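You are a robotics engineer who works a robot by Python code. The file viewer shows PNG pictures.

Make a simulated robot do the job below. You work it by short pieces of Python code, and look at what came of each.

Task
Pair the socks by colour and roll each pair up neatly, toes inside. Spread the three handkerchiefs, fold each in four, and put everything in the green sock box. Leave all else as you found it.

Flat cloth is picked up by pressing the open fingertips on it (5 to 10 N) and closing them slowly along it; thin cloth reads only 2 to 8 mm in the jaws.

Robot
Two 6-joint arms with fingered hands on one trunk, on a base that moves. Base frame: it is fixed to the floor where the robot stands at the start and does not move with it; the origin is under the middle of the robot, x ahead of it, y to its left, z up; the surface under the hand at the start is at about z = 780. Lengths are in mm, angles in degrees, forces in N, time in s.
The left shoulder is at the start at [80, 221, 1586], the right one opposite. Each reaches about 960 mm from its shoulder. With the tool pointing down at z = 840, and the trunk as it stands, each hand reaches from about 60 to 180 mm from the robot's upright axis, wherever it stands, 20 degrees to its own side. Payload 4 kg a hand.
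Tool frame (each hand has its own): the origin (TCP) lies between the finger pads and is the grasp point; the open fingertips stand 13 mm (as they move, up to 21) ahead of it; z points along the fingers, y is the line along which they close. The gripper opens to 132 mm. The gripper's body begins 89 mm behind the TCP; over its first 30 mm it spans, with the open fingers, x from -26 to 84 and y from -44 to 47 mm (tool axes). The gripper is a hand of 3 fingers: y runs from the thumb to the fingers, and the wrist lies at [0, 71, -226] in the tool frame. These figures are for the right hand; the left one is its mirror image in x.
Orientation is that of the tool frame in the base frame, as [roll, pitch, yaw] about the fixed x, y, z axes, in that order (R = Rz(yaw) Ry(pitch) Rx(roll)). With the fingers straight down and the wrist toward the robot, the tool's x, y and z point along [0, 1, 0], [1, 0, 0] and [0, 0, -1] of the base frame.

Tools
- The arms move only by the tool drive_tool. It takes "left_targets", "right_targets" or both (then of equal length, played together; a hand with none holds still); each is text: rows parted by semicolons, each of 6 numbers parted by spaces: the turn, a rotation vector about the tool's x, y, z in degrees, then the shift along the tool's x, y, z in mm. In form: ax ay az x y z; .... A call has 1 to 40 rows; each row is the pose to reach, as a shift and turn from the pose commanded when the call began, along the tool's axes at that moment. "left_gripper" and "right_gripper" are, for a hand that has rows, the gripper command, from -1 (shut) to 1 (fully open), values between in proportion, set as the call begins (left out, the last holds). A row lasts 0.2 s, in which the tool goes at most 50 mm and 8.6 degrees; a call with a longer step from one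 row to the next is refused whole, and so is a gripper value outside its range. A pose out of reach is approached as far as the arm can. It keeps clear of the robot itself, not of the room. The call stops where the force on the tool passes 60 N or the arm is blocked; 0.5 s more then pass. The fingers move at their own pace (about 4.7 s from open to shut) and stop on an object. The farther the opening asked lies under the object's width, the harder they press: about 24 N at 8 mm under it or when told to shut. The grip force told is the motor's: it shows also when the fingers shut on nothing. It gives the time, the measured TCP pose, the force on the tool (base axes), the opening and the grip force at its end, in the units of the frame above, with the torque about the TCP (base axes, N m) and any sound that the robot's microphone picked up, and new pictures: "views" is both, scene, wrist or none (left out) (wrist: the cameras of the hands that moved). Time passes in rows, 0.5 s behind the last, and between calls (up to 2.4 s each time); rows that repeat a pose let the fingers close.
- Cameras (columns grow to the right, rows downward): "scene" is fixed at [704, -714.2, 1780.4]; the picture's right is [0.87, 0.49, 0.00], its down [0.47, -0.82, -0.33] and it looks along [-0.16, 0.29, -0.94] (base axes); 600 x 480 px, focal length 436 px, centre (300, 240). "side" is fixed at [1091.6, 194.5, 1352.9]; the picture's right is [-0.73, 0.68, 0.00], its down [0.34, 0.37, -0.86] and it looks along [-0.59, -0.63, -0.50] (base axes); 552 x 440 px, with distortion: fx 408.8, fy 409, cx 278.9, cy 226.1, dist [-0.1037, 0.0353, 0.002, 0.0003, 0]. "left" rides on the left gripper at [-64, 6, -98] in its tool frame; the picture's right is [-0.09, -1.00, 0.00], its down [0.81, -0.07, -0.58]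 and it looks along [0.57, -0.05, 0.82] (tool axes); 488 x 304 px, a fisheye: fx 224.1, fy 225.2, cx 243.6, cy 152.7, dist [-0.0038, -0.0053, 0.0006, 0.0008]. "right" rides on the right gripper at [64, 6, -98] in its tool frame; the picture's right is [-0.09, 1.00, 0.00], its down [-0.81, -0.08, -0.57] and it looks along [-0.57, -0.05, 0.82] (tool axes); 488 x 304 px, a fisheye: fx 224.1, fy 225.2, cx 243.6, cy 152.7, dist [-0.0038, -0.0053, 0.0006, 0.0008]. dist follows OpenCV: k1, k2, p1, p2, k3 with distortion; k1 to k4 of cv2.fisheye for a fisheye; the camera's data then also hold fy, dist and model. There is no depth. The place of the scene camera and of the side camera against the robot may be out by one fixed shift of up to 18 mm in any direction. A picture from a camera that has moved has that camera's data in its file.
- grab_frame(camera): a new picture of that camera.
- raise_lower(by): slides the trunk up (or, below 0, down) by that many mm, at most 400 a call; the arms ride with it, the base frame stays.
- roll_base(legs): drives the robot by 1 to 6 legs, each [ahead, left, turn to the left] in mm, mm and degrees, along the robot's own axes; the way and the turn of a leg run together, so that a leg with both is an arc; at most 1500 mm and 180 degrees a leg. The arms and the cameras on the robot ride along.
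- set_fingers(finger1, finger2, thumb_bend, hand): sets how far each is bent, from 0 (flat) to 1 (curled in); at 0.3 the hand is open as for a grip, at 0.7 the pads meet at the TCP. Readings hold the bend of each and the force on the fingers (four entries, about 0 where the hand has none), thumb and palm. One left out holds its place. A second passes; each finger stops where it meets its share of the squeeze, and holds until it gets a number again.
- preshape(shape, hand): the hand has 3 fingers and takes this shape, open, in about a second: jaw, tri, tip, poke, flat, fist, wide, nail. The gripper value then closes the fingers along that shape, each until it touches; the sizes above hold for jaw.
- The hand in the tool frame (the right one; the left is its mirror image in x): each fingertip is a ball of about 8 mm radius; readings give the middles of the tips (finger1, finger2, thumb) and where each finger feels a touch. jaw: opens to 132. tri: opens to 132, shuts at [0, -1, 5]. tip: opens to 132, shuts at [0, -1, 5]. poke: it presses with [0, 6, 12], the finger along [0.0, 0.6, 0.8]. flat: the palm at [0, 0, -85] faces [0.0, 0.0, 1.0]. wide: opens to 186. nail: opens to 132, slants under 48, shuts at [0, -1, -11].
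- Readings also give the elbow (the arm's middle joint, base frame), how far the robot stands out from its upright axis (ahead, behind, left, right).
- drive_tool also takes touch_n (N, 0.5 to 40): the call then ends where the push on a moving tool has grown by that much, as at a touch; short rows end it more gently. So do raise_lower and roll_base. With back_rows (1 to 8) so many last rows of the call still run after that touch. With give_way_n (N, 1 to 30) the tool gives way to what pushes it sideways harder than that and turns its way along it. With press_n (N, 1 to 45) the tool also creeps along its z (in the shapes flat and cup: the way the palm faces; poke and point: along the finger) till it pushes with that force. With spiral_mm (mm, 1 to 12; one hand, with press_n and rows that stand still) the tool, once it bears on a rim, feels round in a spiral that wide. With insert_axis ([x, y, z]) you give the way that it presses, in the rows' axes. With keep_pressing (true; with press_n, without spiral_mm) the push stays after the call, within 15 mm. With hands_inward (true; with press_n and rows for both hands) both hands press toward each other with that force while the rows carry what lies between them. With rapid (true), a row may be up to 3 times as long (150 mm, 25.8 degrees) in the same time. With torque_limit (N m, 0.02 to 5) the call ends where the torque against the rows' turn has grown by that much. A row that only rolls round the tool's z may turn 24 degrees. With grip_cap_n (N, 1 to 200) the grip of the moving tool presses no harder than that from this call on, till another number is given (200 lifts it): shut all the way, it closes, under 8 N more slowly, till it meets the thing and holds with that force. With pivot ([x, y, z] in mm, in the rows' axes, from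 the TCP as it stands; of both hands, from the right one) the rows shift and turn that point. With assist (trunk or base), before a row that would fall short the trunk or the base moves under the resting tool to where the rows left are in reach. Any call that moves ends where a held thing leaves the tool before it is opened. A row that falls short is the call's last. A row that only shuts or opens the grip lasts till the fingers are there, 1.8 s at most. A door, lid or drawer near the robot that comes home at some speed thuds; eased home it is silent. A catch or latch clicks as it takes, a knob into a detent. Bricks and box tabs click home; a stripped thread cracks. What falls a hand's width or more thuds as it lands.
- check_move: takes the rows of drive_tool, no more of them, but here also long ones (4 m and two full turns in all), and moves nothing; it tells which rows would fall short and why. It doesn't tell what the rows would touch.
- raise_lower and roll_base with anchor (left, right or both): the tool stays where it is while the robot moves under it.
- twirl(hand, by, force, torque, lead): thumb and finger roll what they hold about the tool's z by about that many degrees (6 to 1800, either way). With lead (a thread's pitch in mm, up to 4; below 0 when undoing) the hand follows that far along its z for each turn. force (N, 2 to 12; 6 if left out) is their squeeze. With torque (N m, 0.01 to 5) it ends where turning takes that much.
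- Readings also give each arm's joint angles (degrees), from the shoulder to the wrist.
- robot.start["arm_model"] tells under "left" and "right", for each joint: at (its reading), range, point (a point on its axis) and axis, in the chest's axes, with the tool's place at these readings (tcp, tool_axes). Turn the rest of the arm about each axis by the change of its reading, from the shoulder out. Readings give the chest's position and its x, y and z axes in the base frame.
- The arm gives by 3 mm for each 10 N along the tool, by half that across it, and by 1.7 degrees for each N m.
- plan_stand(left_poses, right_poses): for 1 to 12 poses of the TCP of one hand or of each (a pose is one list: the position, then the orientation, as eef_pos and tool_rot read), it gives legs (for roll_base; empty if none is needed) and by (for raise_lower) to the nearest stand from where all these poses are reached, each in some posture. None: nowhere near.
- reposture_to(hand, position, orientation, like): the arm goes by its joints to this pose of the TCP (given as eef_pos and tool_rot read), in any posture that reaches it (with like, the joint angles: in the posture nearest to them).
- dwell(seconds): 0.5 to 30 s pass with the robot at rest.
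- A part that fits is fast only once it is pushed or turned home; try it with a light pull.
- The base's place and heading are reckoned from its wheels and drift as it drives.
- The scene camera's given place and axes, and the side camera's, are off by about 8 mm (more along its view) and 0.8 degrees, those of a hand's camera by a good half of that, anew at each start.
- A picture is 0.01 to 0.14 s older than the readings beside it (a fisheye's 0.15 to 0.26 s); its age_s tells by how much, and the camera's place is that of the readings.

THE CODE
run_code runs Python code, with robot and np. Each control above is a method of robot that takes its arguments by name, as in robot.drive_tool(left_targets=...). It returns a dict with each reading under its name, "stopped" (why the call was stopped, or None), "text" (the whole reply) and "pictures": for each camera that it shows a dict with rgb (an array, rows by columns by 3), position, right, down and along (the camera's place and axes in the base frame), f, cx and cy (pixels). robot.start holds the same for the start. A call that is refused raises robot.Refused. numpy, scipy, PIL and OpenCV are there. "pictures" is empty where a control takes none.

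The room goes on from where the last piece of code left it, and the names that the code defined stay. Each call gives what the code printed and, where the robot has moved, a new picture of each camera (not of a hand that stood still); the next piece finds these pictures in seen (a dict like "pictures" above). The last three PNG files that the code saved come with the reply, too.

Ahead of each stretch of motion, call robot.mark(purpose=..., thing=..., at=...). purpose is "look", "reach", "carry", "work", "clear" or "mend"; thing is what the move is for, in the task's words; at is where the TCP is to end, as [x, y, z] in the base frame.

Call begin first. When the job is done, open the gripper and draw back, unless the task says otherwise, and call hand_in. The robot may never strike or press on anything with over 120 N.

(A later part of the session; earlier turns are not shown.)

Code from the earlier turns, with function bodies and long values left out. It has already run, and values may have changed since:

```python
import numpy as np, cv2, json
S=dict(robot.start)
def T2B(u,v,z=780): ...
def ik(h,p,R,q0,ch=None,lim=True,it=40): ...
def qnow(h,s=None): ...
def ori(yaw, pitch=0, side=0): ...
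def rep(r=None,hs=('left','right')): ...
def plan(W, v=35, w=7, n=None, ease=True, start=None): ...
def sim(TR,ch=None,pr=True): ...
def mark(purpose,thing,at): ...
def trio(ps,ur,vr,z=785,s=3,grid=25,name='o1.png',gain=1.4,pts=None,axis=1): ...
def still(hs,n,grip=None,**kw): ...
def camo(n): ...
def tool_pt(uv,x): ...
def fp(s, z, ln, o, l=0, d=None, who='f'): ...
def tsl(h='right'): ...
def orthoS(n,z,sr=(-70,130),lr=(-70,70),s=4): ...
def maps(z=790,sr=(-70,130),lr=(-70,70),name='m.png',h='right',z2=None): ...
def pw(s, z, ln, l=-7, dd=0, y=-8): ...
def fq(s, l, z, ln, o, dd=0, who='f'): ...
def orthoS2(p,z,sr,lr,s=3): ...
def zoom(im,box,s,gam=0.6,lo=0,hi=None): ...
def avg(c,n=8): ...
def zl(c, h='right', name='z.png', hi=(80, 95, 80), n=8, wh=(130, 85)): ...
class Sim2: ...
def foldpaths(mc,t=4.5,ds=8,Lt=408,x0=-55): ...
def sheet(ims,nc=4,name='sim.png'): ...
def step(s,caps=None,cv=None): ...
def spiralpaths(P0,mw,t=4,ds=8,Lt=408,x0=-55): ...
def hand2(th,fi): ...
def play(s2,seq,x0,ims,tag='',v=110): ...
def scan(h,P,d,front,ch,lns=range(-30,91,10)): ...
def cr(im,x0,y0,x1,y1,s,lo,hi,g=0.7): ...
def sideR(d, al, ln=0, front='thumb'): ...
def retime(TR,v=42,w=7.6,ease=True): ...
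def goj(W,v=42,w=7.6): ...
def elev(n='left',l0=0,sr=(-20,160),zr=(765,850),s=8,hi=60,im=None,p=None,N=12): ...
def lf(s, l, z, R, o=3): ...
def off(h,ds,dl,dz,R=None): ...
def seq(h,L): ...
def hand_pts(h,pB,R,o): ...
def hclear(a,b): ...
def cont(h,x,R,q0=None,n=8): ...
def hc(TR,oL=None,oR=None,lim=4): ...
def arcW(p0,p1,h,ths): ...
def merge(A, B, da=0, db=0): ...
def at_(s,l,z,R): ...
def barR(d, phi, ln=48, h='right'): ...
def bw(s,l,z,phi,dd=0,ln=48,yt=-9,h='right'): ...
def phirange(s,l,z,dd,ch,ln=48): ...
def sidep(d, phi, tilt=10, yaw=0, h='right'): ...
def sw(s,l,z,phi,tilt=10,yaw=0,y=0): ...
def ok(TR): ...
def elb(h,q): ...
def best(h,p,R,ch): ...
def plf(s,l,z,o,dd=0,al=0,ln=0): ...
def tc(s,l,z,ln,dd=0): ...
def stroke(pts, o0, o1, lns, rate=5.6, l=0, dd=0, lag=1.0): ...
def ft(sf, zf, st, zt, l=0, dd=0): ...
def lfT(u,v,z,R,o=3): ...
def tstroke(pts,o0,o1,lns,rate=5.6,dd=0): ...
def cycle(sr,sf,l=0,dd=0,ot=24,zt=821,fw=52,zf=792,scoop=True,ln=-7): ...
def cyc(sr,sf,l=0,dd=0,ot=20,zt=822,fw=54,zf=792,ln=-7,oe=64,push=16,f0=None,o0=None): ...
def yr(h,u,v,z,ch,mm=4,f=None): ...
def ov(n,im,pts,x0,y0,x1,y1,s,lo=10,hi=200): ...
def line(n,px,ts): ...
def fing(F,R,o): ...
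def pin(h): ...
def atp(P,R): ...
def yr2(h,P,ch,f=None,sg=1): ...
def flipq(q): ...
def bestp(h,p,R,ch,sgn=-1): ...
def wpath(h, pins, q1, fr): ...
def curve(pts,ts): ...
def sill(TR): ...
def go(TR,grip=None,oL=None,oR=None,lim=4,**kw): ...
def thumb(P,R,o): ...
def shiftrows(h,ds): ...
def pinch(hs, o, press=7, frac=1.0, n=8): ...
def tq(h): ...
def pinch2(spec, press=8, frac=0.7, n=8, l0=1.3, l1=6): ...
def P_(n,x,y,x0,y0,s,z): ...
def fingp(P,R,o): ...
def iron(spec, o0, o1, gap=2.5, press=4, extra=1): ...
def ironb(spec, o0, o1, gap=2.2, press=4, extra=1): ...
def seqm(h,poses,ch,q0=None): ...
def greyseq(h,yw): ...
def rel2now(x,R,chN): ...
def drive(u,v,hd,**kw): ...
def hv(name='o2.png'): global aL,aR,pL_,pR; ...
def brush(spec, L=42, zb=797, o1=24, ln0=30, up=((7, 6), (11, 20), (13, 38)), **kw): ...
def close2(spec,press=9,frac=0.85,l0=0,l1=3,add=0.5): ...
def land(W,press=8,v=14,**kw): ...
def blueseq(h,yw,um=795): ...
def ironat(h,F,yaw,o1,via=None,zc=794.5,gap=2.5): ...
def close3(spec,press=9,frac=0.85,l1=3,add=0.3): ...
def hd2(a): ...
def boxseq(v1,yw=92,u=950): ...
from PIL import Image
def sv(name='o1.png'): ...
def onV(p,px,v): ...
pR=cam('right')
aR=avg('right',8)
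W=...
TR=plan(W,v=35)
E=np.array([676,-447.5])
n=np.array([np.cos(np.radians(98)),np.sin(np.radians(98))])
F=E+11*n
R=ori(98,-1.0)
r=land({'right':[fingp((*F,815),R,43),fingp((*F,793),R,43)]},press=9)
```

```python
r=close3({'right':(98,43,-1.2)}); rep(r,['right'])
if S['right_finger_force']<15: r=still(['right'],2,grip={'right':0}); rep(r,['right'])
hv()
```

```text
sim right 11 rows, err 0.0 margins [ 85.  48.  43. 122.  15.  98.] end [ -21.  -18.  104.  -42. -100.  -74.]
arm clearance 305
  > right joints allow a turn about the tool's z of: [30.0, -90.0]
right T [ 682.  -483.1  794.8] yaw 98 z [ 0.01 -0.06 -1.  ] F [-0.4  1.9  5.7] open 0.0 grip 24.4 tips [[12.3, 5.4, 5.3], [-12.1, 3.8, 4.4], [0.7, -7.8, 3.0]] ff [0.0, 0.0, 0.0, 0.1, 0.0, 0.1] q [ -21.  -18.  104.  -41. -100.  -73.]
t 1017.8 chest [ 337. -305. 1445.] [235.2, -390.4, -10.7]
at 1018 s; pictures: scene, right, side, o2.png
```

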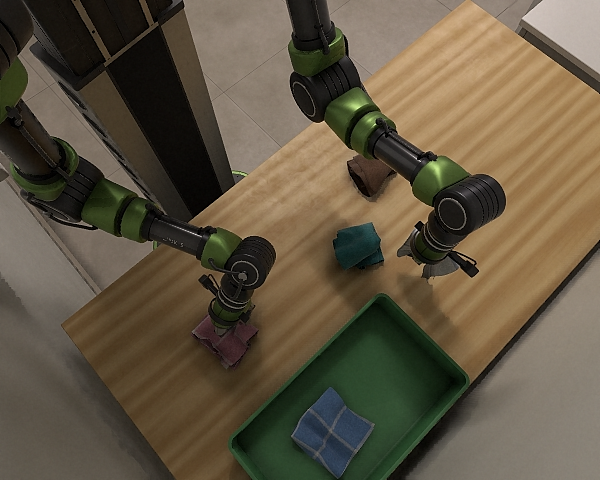

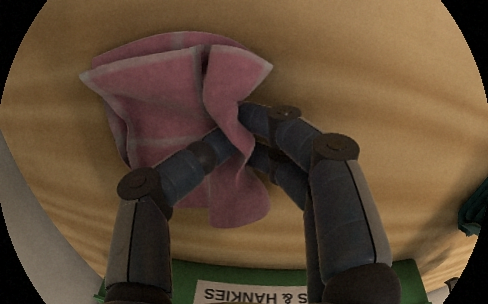

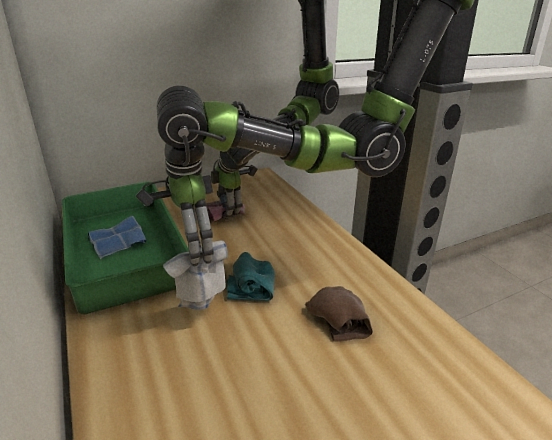

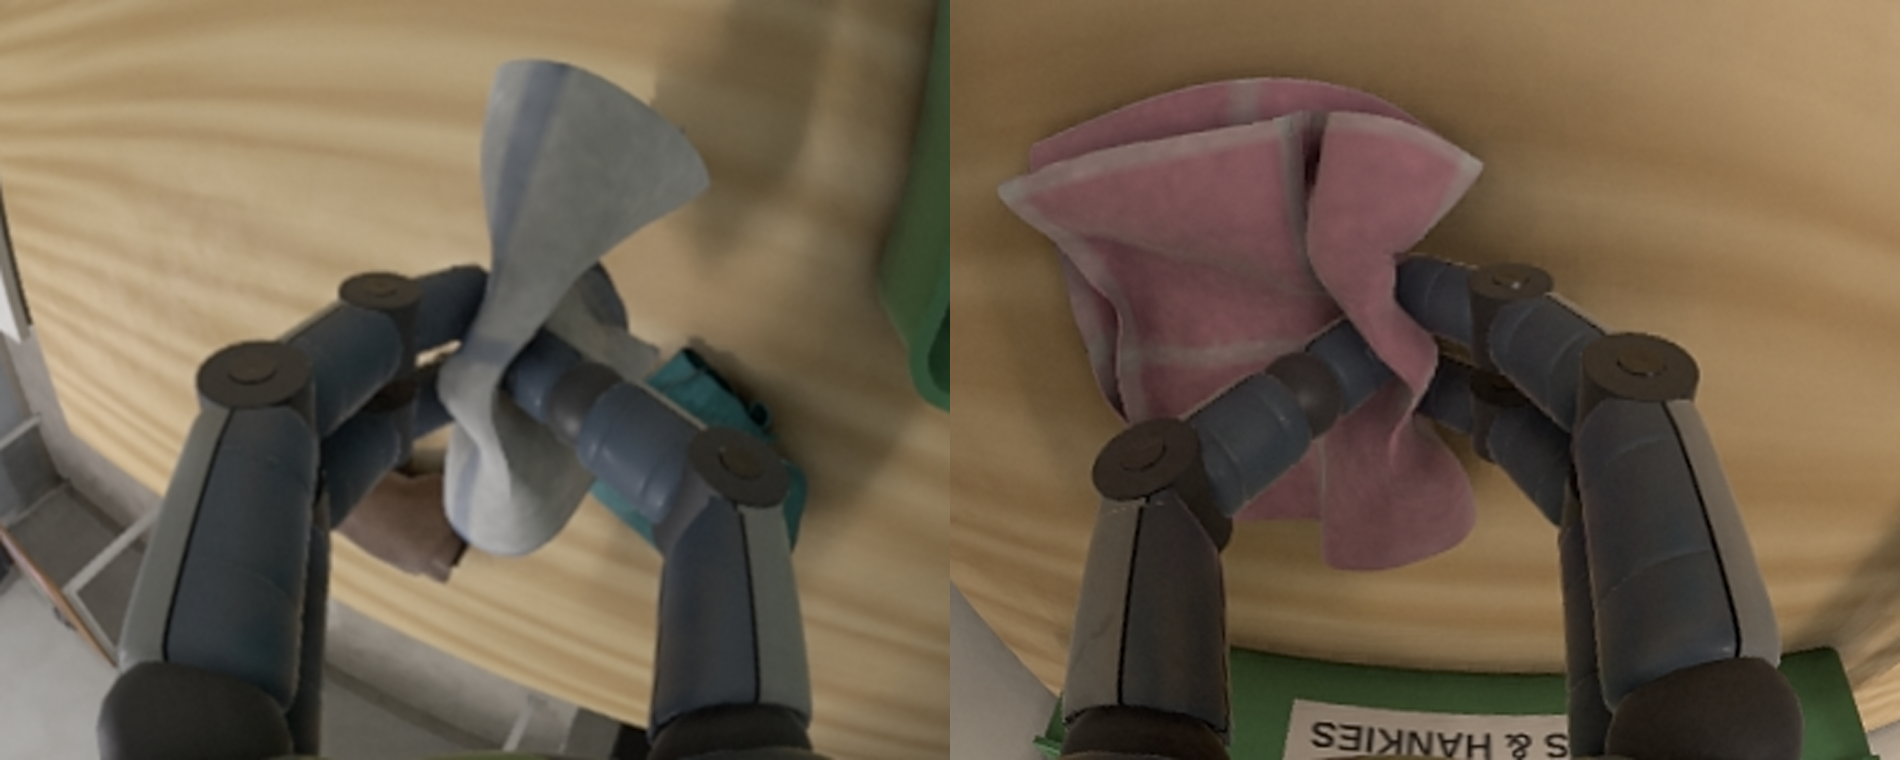

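```python
mark('carry','pink handkerchief into the sock box',(985,-490,822))
r=go(plan({'right':[atp((684,-488,812),ori(98,1)),atp((692,-492,845),ori(97,8,-2))]},v=12)); rep(r,['right']); hv()
B=avg('side',8); A=avg('scene',6)
Image.fromarray(np.concatenate([cr(B,180,160,280,250,9,0,230,0.7),cr(A,175,290,275,380,9,0,230,0.7)],1)).save('o3.png')
```

```text
sill gap 55
hand gap [221, 226, 231, 237, 242, 246, 249] lowest 784
sim right 7 rows, err 0.2 margins [ 88.  46.  30. 123.  16.  86.] end [ -8. -20. 117. -32. -98. -86.]
arm clearance 316
  > right joints allow a turn about the tool's z of: [20.0, -70.0]
right T [ 691.  -494.   847.3] yaw 97 z [ 0.01  0.14 -0.99] F [ 0.3  0.9 -0.7] open 0.0 grip 23.8 tips [[12.0, 4.1, 5.2], [-12.1, 3.8, 4.4], [0.7, -7.8, 3.0]] ff [0.0, 0.1, 0.0, 0.1, 0.0, 0.1] q [ -9. -21. 117. -33. -98. -86.]
t 1019.7 chest [ 338. -306. 1445.] [235.2, -390.4, -10.7]
at 1020 s; pictures: scene, right, side, o2.png, o3.png
```

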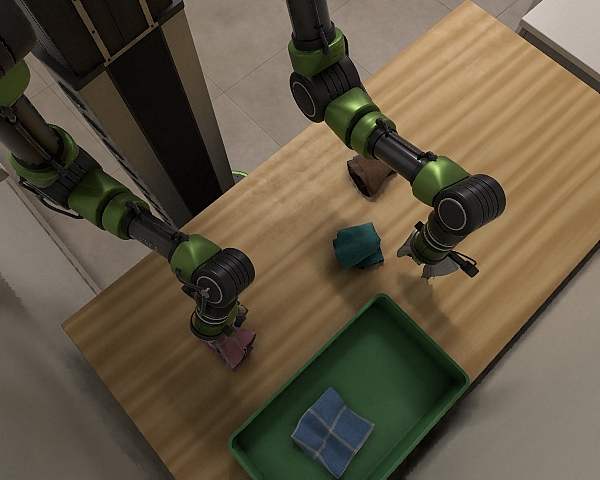

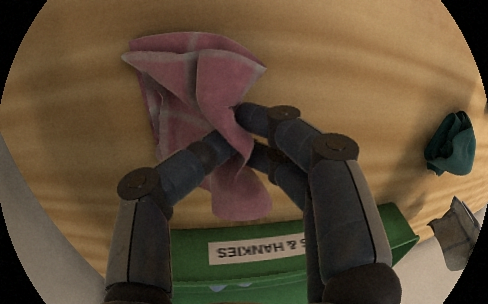

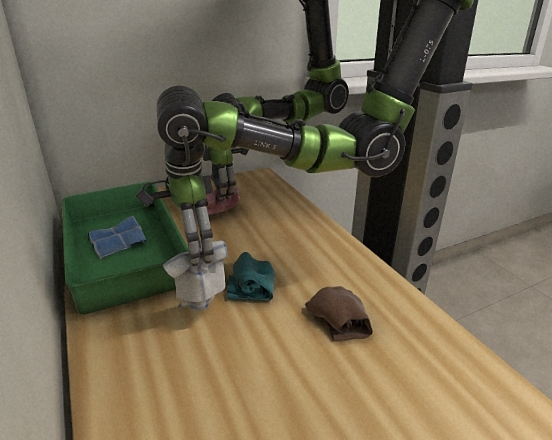

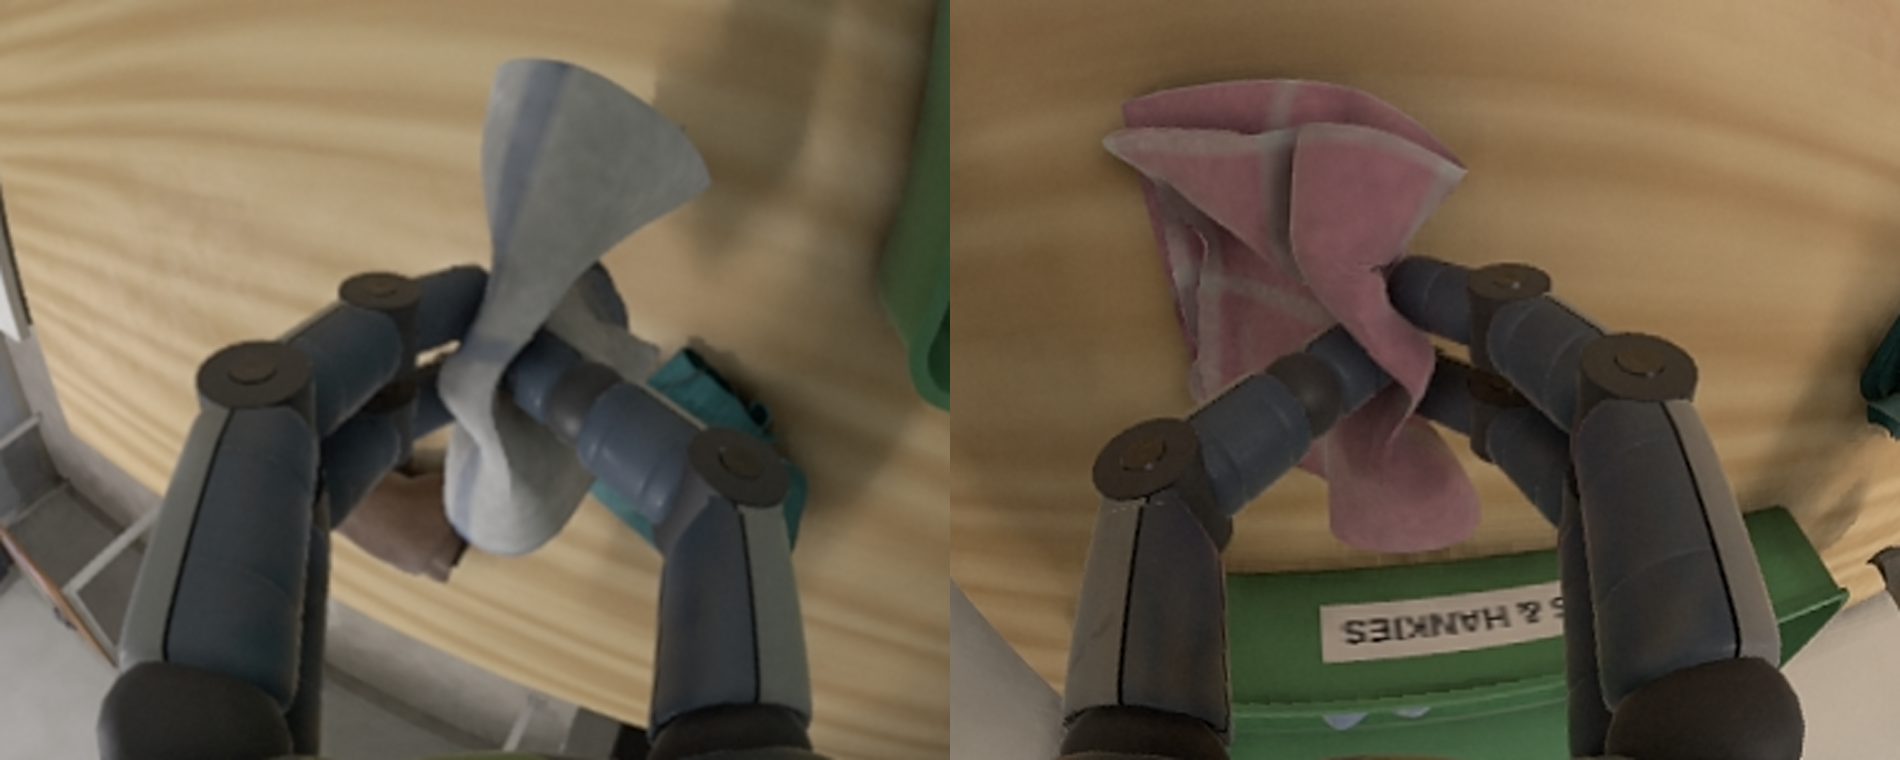

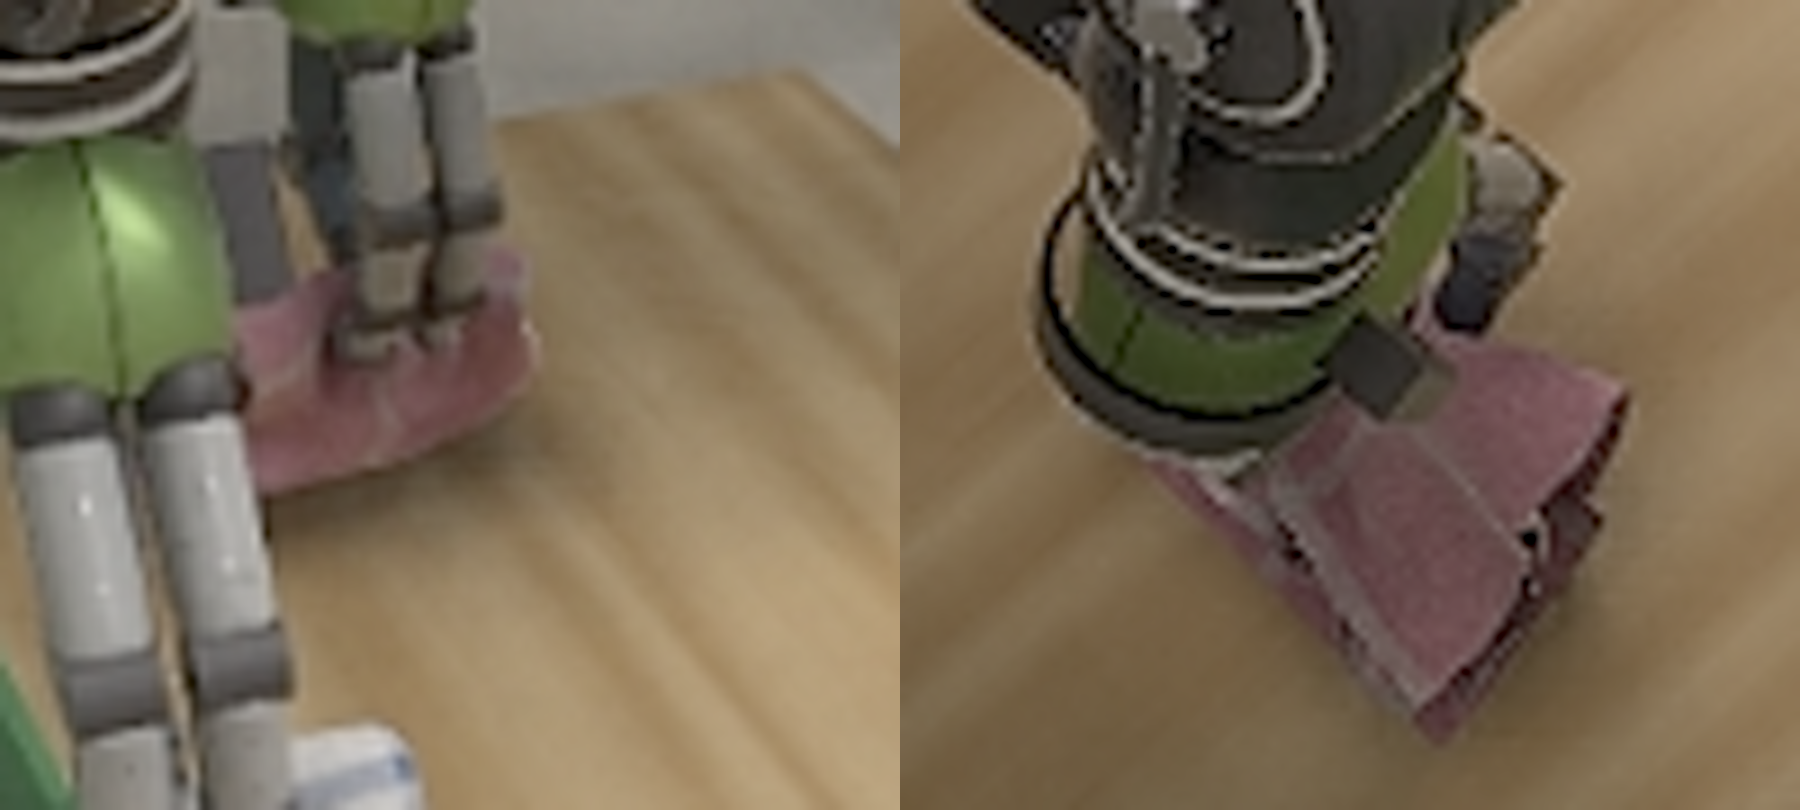

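```python
for P in ((720,-495,920),(760,-495,975),(790,-495,980),(880,-495,980),(985,-500,975)):
    for ln,sd in ((8,0),(8,-12),(8,-20),(15,-12),(15,-20),(0,-20)):
        x=atp(P,ori(95,ln,sd)); q,e,m=ik('right',T2B(*x[0]),x[1],qnow('right'),lim=False); print(P,ln,sd,round(e,1),q.round(),m.min().round(),end=' | ')
    print()
```

```text
(720, -495, 920) 8 0 0.2 [  -6.  -13.  124.  -34. -111.  -96.] 4.0 | (720, -495, 920) 8 -12 0.1 [  -7.  -21.  129.  -34. -101.  -85.] 14.0 | (720, -495, 920) 8 -20 0.2 [ -9. -26. 131. -35. -93. -77.] 16.0 | (720, -495, 920) 15 -12 0.2 [ -1. -21. 130. -26. -98. -89.] 17.0 | (720, -495, 920) 15 -20 0.3 [ -1. -27. 132. -26. -90. -82.] 15.0 | (720, -495, 920) 0 -20 0.0 [-17. -25. 129. -44. -97. -73.] 18.0 | 
(760, -495, 975) 8 0 0.0 [  -4.   -4.  125.  -37. -119. -103.] -4.0 | (760, -495, 975) 8 -12 0.0 [  -6.  -12.  131.  -35. -109.  -94.] 6.0 | (760, -495, 975) 8 -20 0.0 [  -7.  -17.  134.  -35. -101.  -86.] 13.0 | (760, -495, 975) 15 -12 0.0 [   0.  -12.  132.  -27. -108.  -95.] 7.0 | (760, -495, 975) 15 -20 0.0 [  -0.  -17.  135.  -26. -100.  -88.] 12.0 | (760, -495, 975) 0 -20 0.0 [ -14.  -17.  133.  -45. -103.  -84.] 12.0 | 
(790, -495, 980) 8 0 0.0 [  -4.    1.  121.  -37. -119. -105.] -4.0 | (790, -495, 980) 8 -12 0.0 [  -4.   -7.  128.  -35. -110.  -95.] 5.0 | (790, -495, 980) 8 -20 0.0 [  -5.  -12.  131.  -35. -102.  -88.] 13.0 | (790, -495, 980) 15 -12 0.0 [   1.   -7.  128.  -27. -109.  -96.] 6.0 | (790, -495, 980) 15 -20 0.0 [   0.  -12.  132.  -26. -102.  -90.] 13.0 | (790, -495, 980) 0 -20 0.0 [ -12.  -12.  129.  -45. -103.  -87.] 12.0 | 
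(880, -495, 980) 8 0 0.2 [  -2.   13.  105.  -36. -115. -104.] 0.0 | (880, -495, 980) 8 -12 0.0 [  -2.    6.  113.  -34. -107.  -96.] 8.0 | (880, -495, 980) 8 -20 0.0 [  -3.    1.  118.  -34. -101.  -90.] 14.0 | (880, -495, 980) 15 -12 0.1 [   2.    6.  114.  -26. -107.  -96.] 8.0 | (880, -495, 980) 15 -20 0.1 [   2.    1.  118.  -26. -101.  -91.] 14.0 | (880, -495, 980) 0 -20 0.0 [  -7.    1.  116.  -43. -101.  -89.] 14.0 | 
(985, -500, 975) 8 0 0.0 [   0.   28.   81.  -34. -107. -100.] 8.0 | (985, -500, 975) 8 -12 0.0 [   0.   21.   92.  -33. -101.  -94.] 14.0 | (985, -500, 975) 8 -20 0.0 [ -0.  16.  98. -33. -95. -89.] 20.0 | (985, -500, 975) 15 -12 0.0 [   3.   21.   92.  -25. -101.  -94.] 14.0 | (985, -500, 975) 15 -20 0.0 [  3.  16.  98. -25. -96. -90.] 19.0 | (985, -500, 975) 0 -20 0.0 [ -4.  16.  97. -42. -95. -88.] 20.0 |
at 1020 s; pictures: none, as the robot has not moved
```

```python
W={'right':[atp((715,-499,905),ori(96,10,-7)),atp((778,-499,978),ori(95,11,-13)),atp((880,-497,985),ori(93,11,-10)),atp((982,-492,975),ori(91,10,-2))]}
r=go(plan(W,v=28)); rep(r,['right']); hv()
B=avg('side',8); A=avg('scene',6)
Image.fromarray(np.concatenate([cr(B,60,140,170,270,7,0,230,0.7),cr(A,270,350,400,480,7,0,230,0.7)],1)).save('o3.png')
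```

```text
sill gap 55
hand gap [251, 255, 258, 260, 261, 260, 258, 250, 241, 234, 230, 226, 225, 227, 231, 234] lowest 843
sim right 16 rows, err 0.2 margins [100.  45.  16. 132.   4.  75.] end [   0.   27.   83.  -32. -108.  -95.]
arm clearance 340
  > right joints allow a turn about the tool's z of: [10.0, -80.0]
right T [ 982.  -494.1  979.7] yaw 91 z [ 0.04  0.18 -0.98] F [-0.9  0.7 -0.6] open 0.0 grip 23.8 tips [[12.0, 4.1, 5.2], [-12.1, 3.8, 4.4], [0.7, -7.8, 3.0]] ff [0.1, 0.0, 0.0, 0.0, 0.0, 0.0] q [   0.   27.   85.  -32. -109.  -96.]
t 1023.4 chest [ 340. -305. 1445.] [235.2, -390.4, -10.7]
at 1024 s; pictures: scene, right, side, o2.png, o3.png
```

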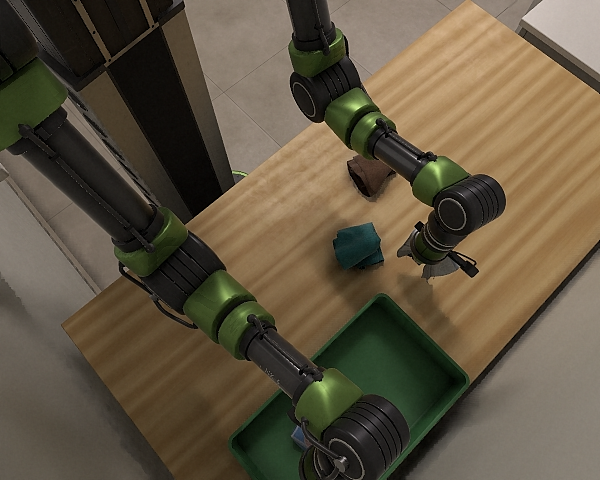

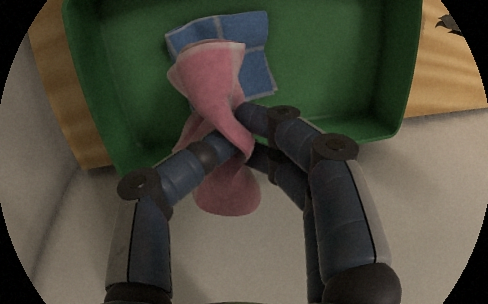

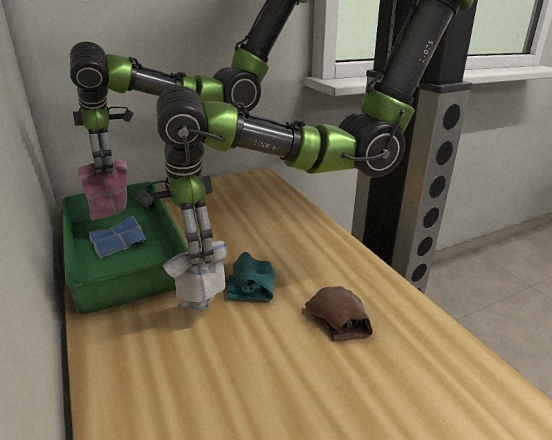

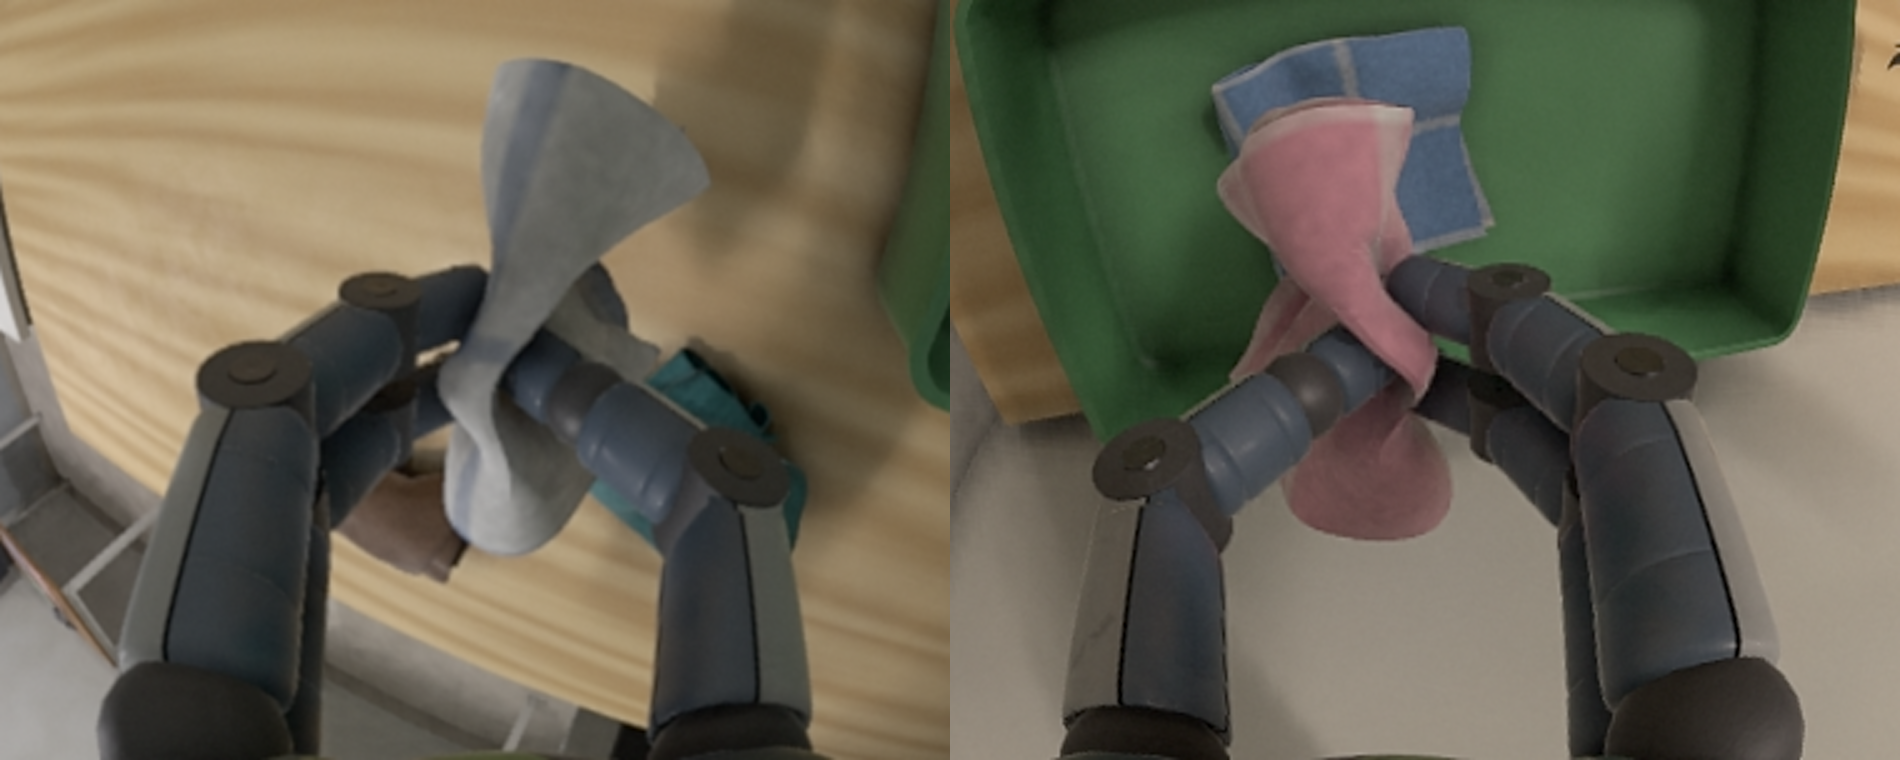

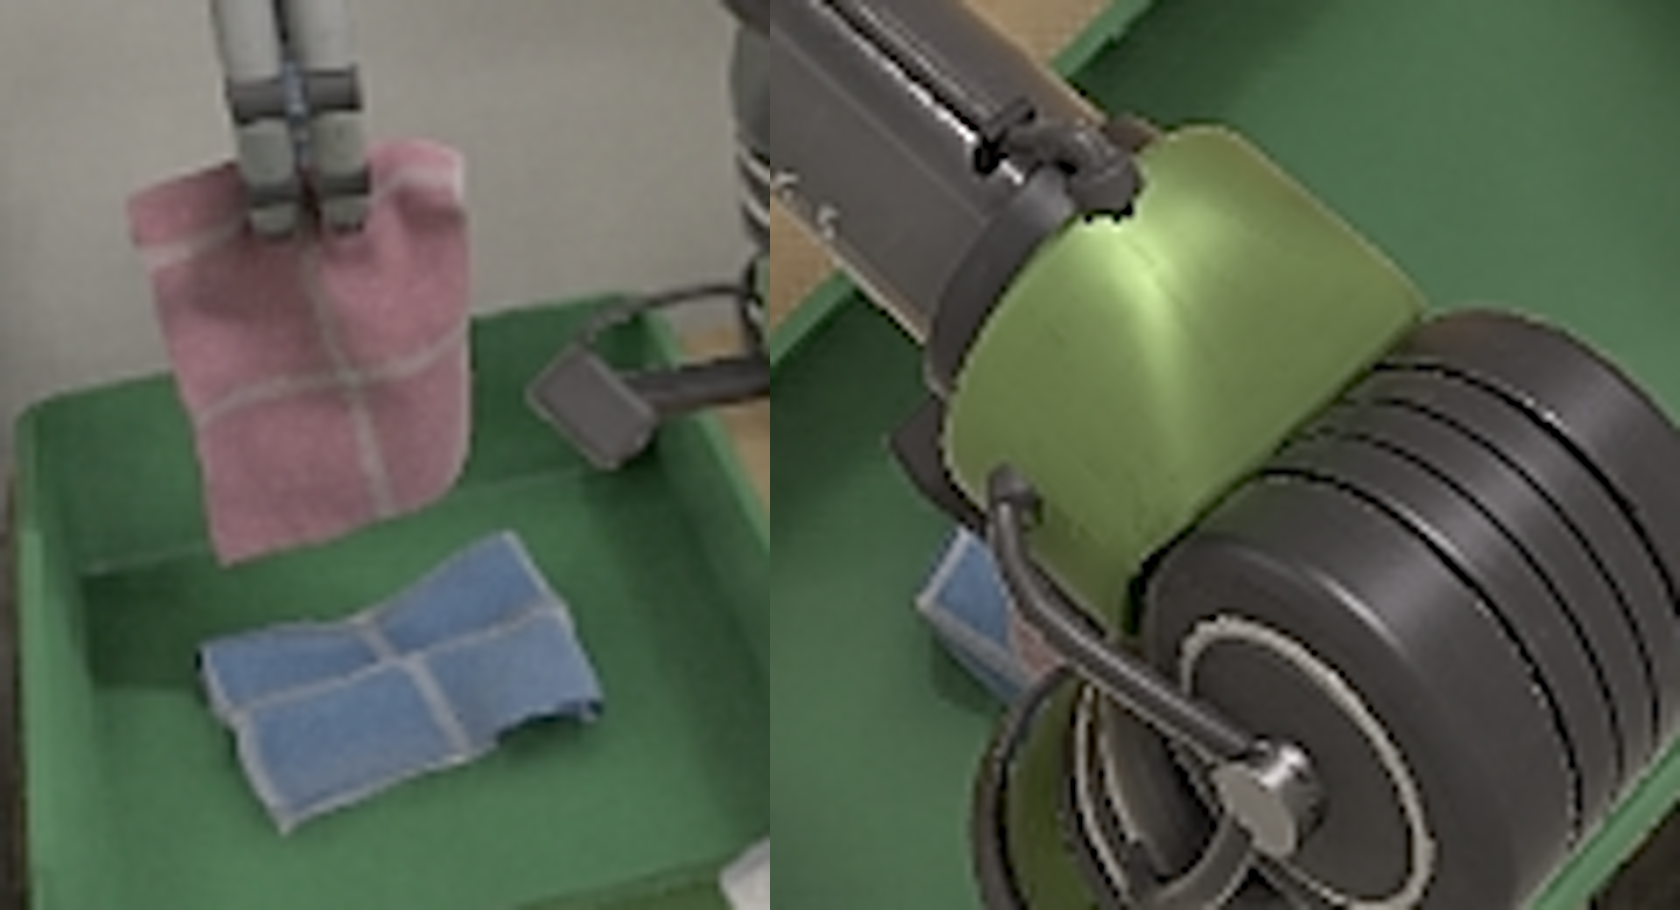

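```python
W={'right':[atp((982,-538,940),ori(92,6,-2)),atp((982,-538,921),ori(92,4,-2)),atp((982,-512,911),ori(92,2,-2)),atp((982,-486,889),ori(92,0,-2)),atp((982,-468,860),ori(92,0,-2))]}
r=go(plan(W,v=13)); rep(r,['right']); hv()
B=avg('side',8); A=avg('scene',6)
Image.fromarray(np.concatenate([cr(B,70,170,170,270,9,0,230,0.7),cr(aR,100,0,350,225,4,0,160,0.7)],1)).save('o3.png')
```

```text
hand gap [240, 247, 253, 255, 254, 249, 243, 233, 216, 202, 191, 180, 172, 166, 163, 161] lowest 850
sim right 16 rows, err 0.2 margins [100.  91.  61. 124.   7.  74.] end [ -7.  27.  63. -40. -95. -81.]
arm clearance 267
  > right joints allow a turn about the tool's z of: [50.0, -80.0]
right T [ 981.4 -467.7  864.6] yaw 92 z [ 0.03  0.   -1.  ] F [-0.7  0.5  0.1] open 0.0 grip 24.0 tips [[12.0, 4.1, 5.2], [-12.1, 3.8, 4.4], [0.7, -7.8, 3.0]] ff [0.1, 0.0, 0.0, 0.0, 0.1, 0.0] q [ -7.  27.  64. -40. -96. -81.]
t 1027.5 chest [ 340. -305. 1445.] [235.2, -390.4, -10.7]
at 1028 s; pictures: scene, right, side, o2.png, o3.png
```

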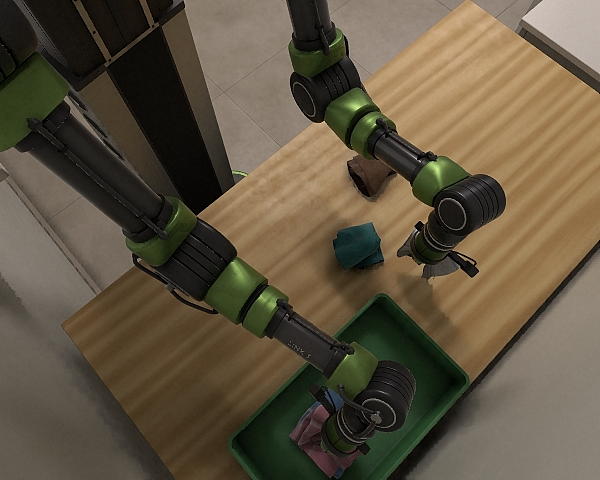

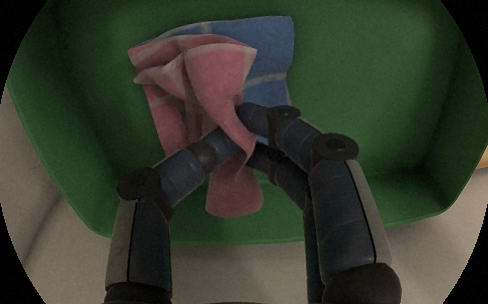

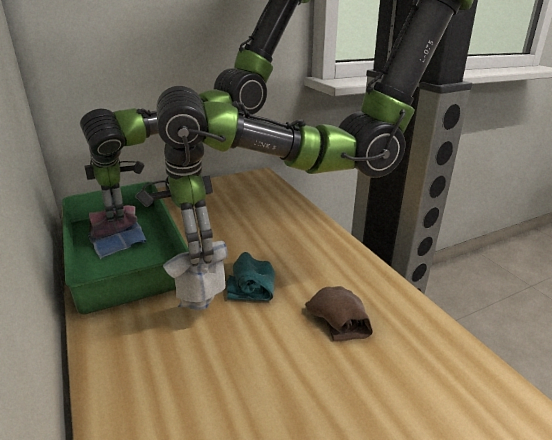

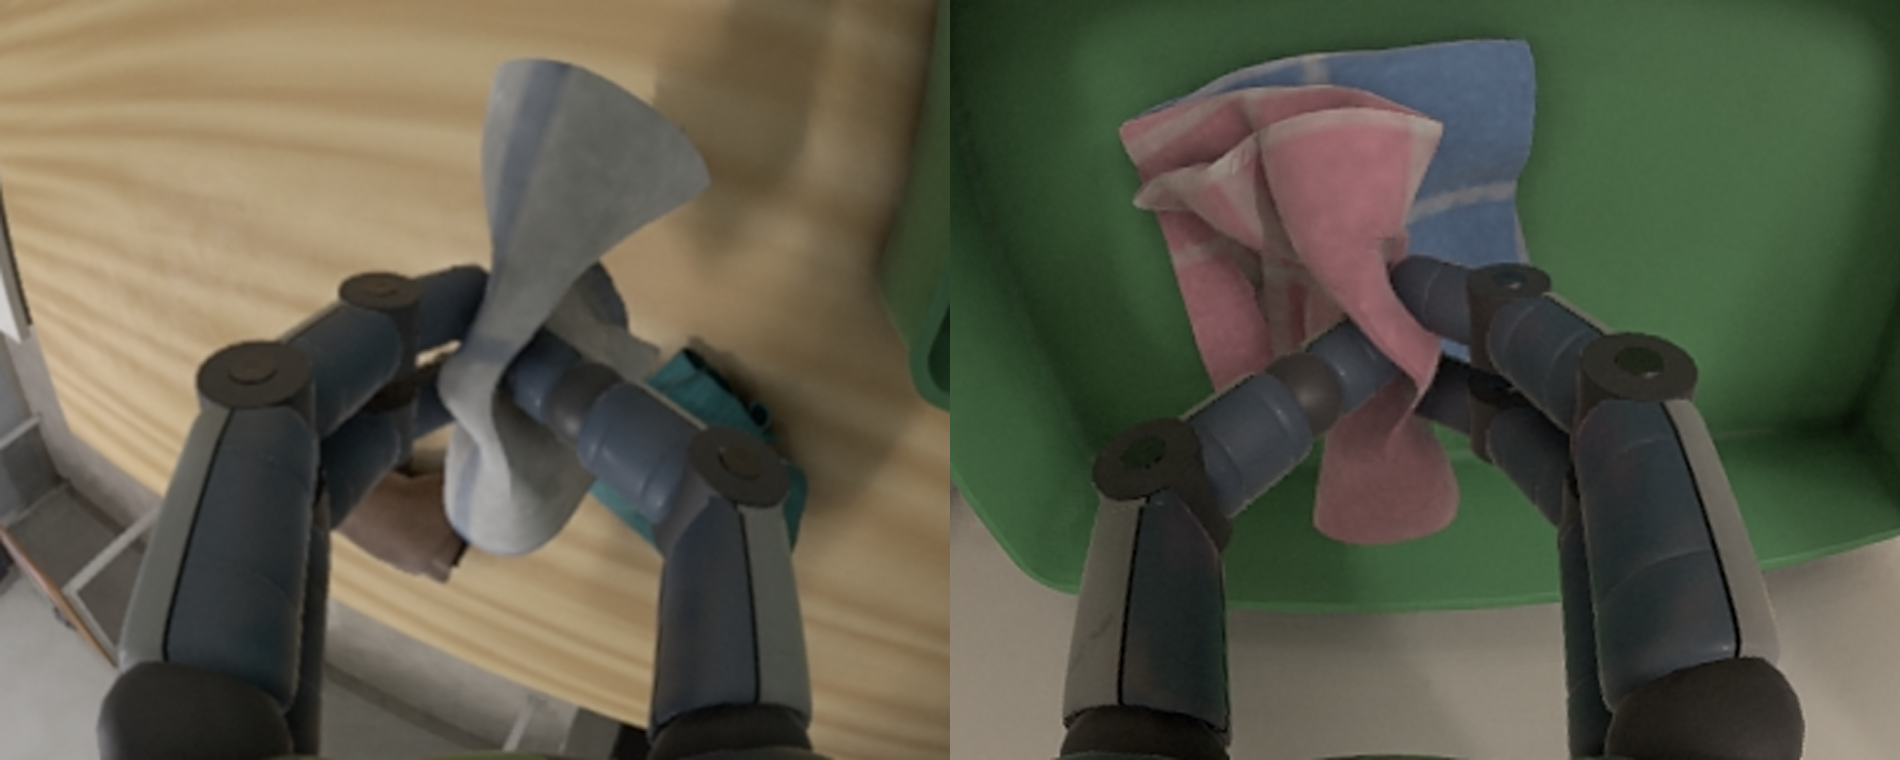

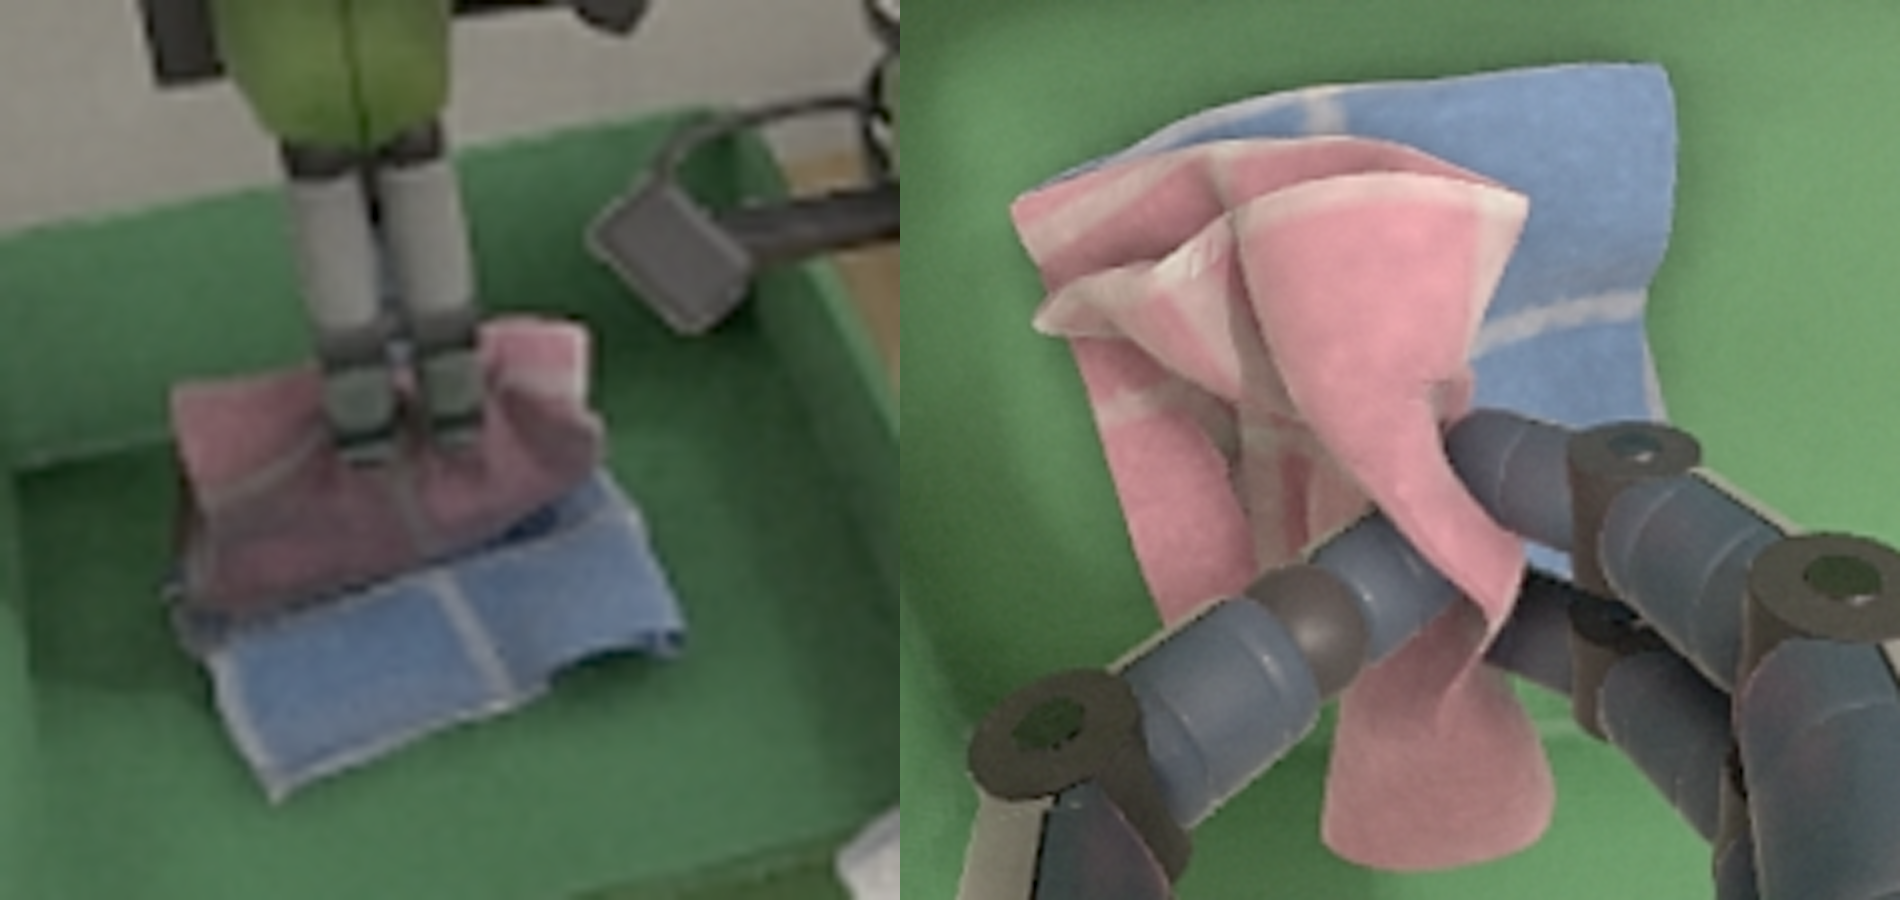

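```python
trio([dict(pR,rgb=aR),dict(camo('scene'),rgb=avg('scene'))],(890,1080),(-590,-400),z=803,s=4.5,grid=25,name='o3.png',gain=1.8)
```

```text
at 1028 s; pictures: o3.png
```

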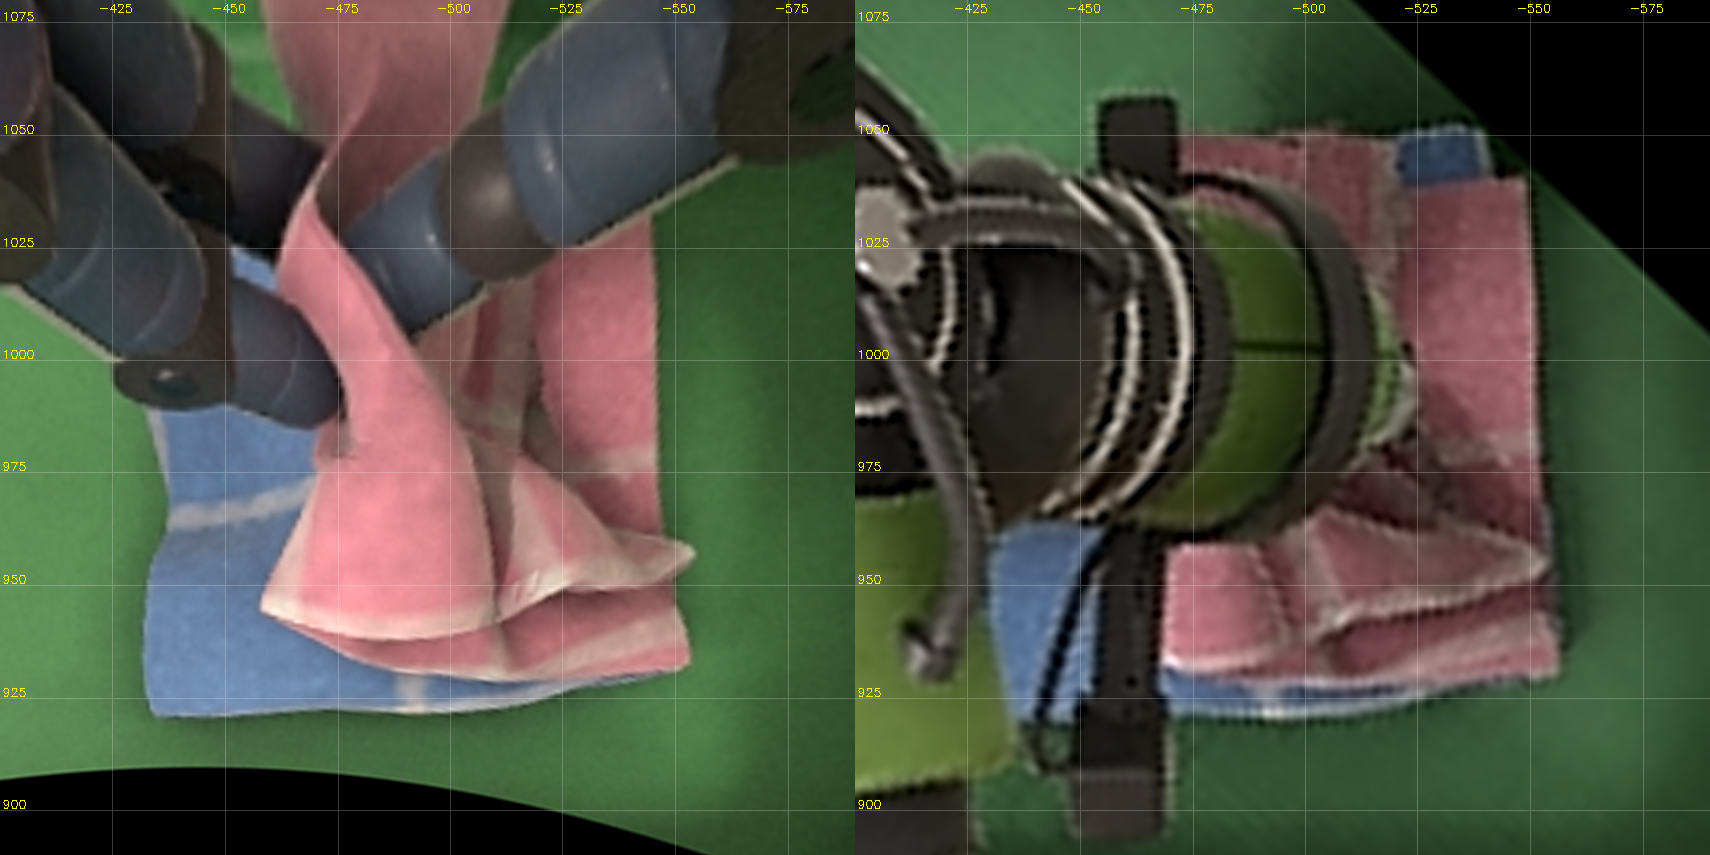

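```python
W={'right':[atp((982,-470,838),ori(92,-2,-2)),atp((982,-474,814),ori(92,-4,-2))]}
r=go(plan(W,v=10)); rep(r,['right']); hv()
B=avg('side',8)
trio([dict(pR,rgb=aR),dict(camo('scene'),rgb=avg('scene'))],(890,1080),(-590,-400),z=803,s=4.5,grid=25,name='o3.png',gain=1.8)
Image.fromarray(np.concatenate([cr(B,70,170,170,270,9,0,230,0.7),cr(aR,80,0,330,225,4,0,160,0.7)],1)).save('o2.png')
```

```text
hand gap [161, 160, 159, 160, 159, 158, 158] lowest 803
sim right 7 rows, err 0.2 margins [ 99.  93.  48. 121.  20.  92.] end [ -8.  30.  50. -43. -89. -73.]
arm clearance 255
  > right joints allow a turn about the tool's z of: [50.0, -90.0]
right T [ 981.9 -473.3  818.4] yaw 92 z [ 0.03 -0.07 -1.  ] F [-0.7  1.2  0.6] open 0.0 grip 24.1 tips [[12.0, 4.1, 5.2], [-12.1, 3.8, 4.4], [0.7, -7.8, 3.0]] ff [0.1, 0.1, 0.1, 0.0, 0.0, 0.0] q [ -8.  29.  51. -43. -89. -74.]
t 1029.3 chest [ 340. -305. 1445.] [235.2, -390.4, -10.7]
at 1029 s; pictures: scene, right, side, o3.png, o2.png
```

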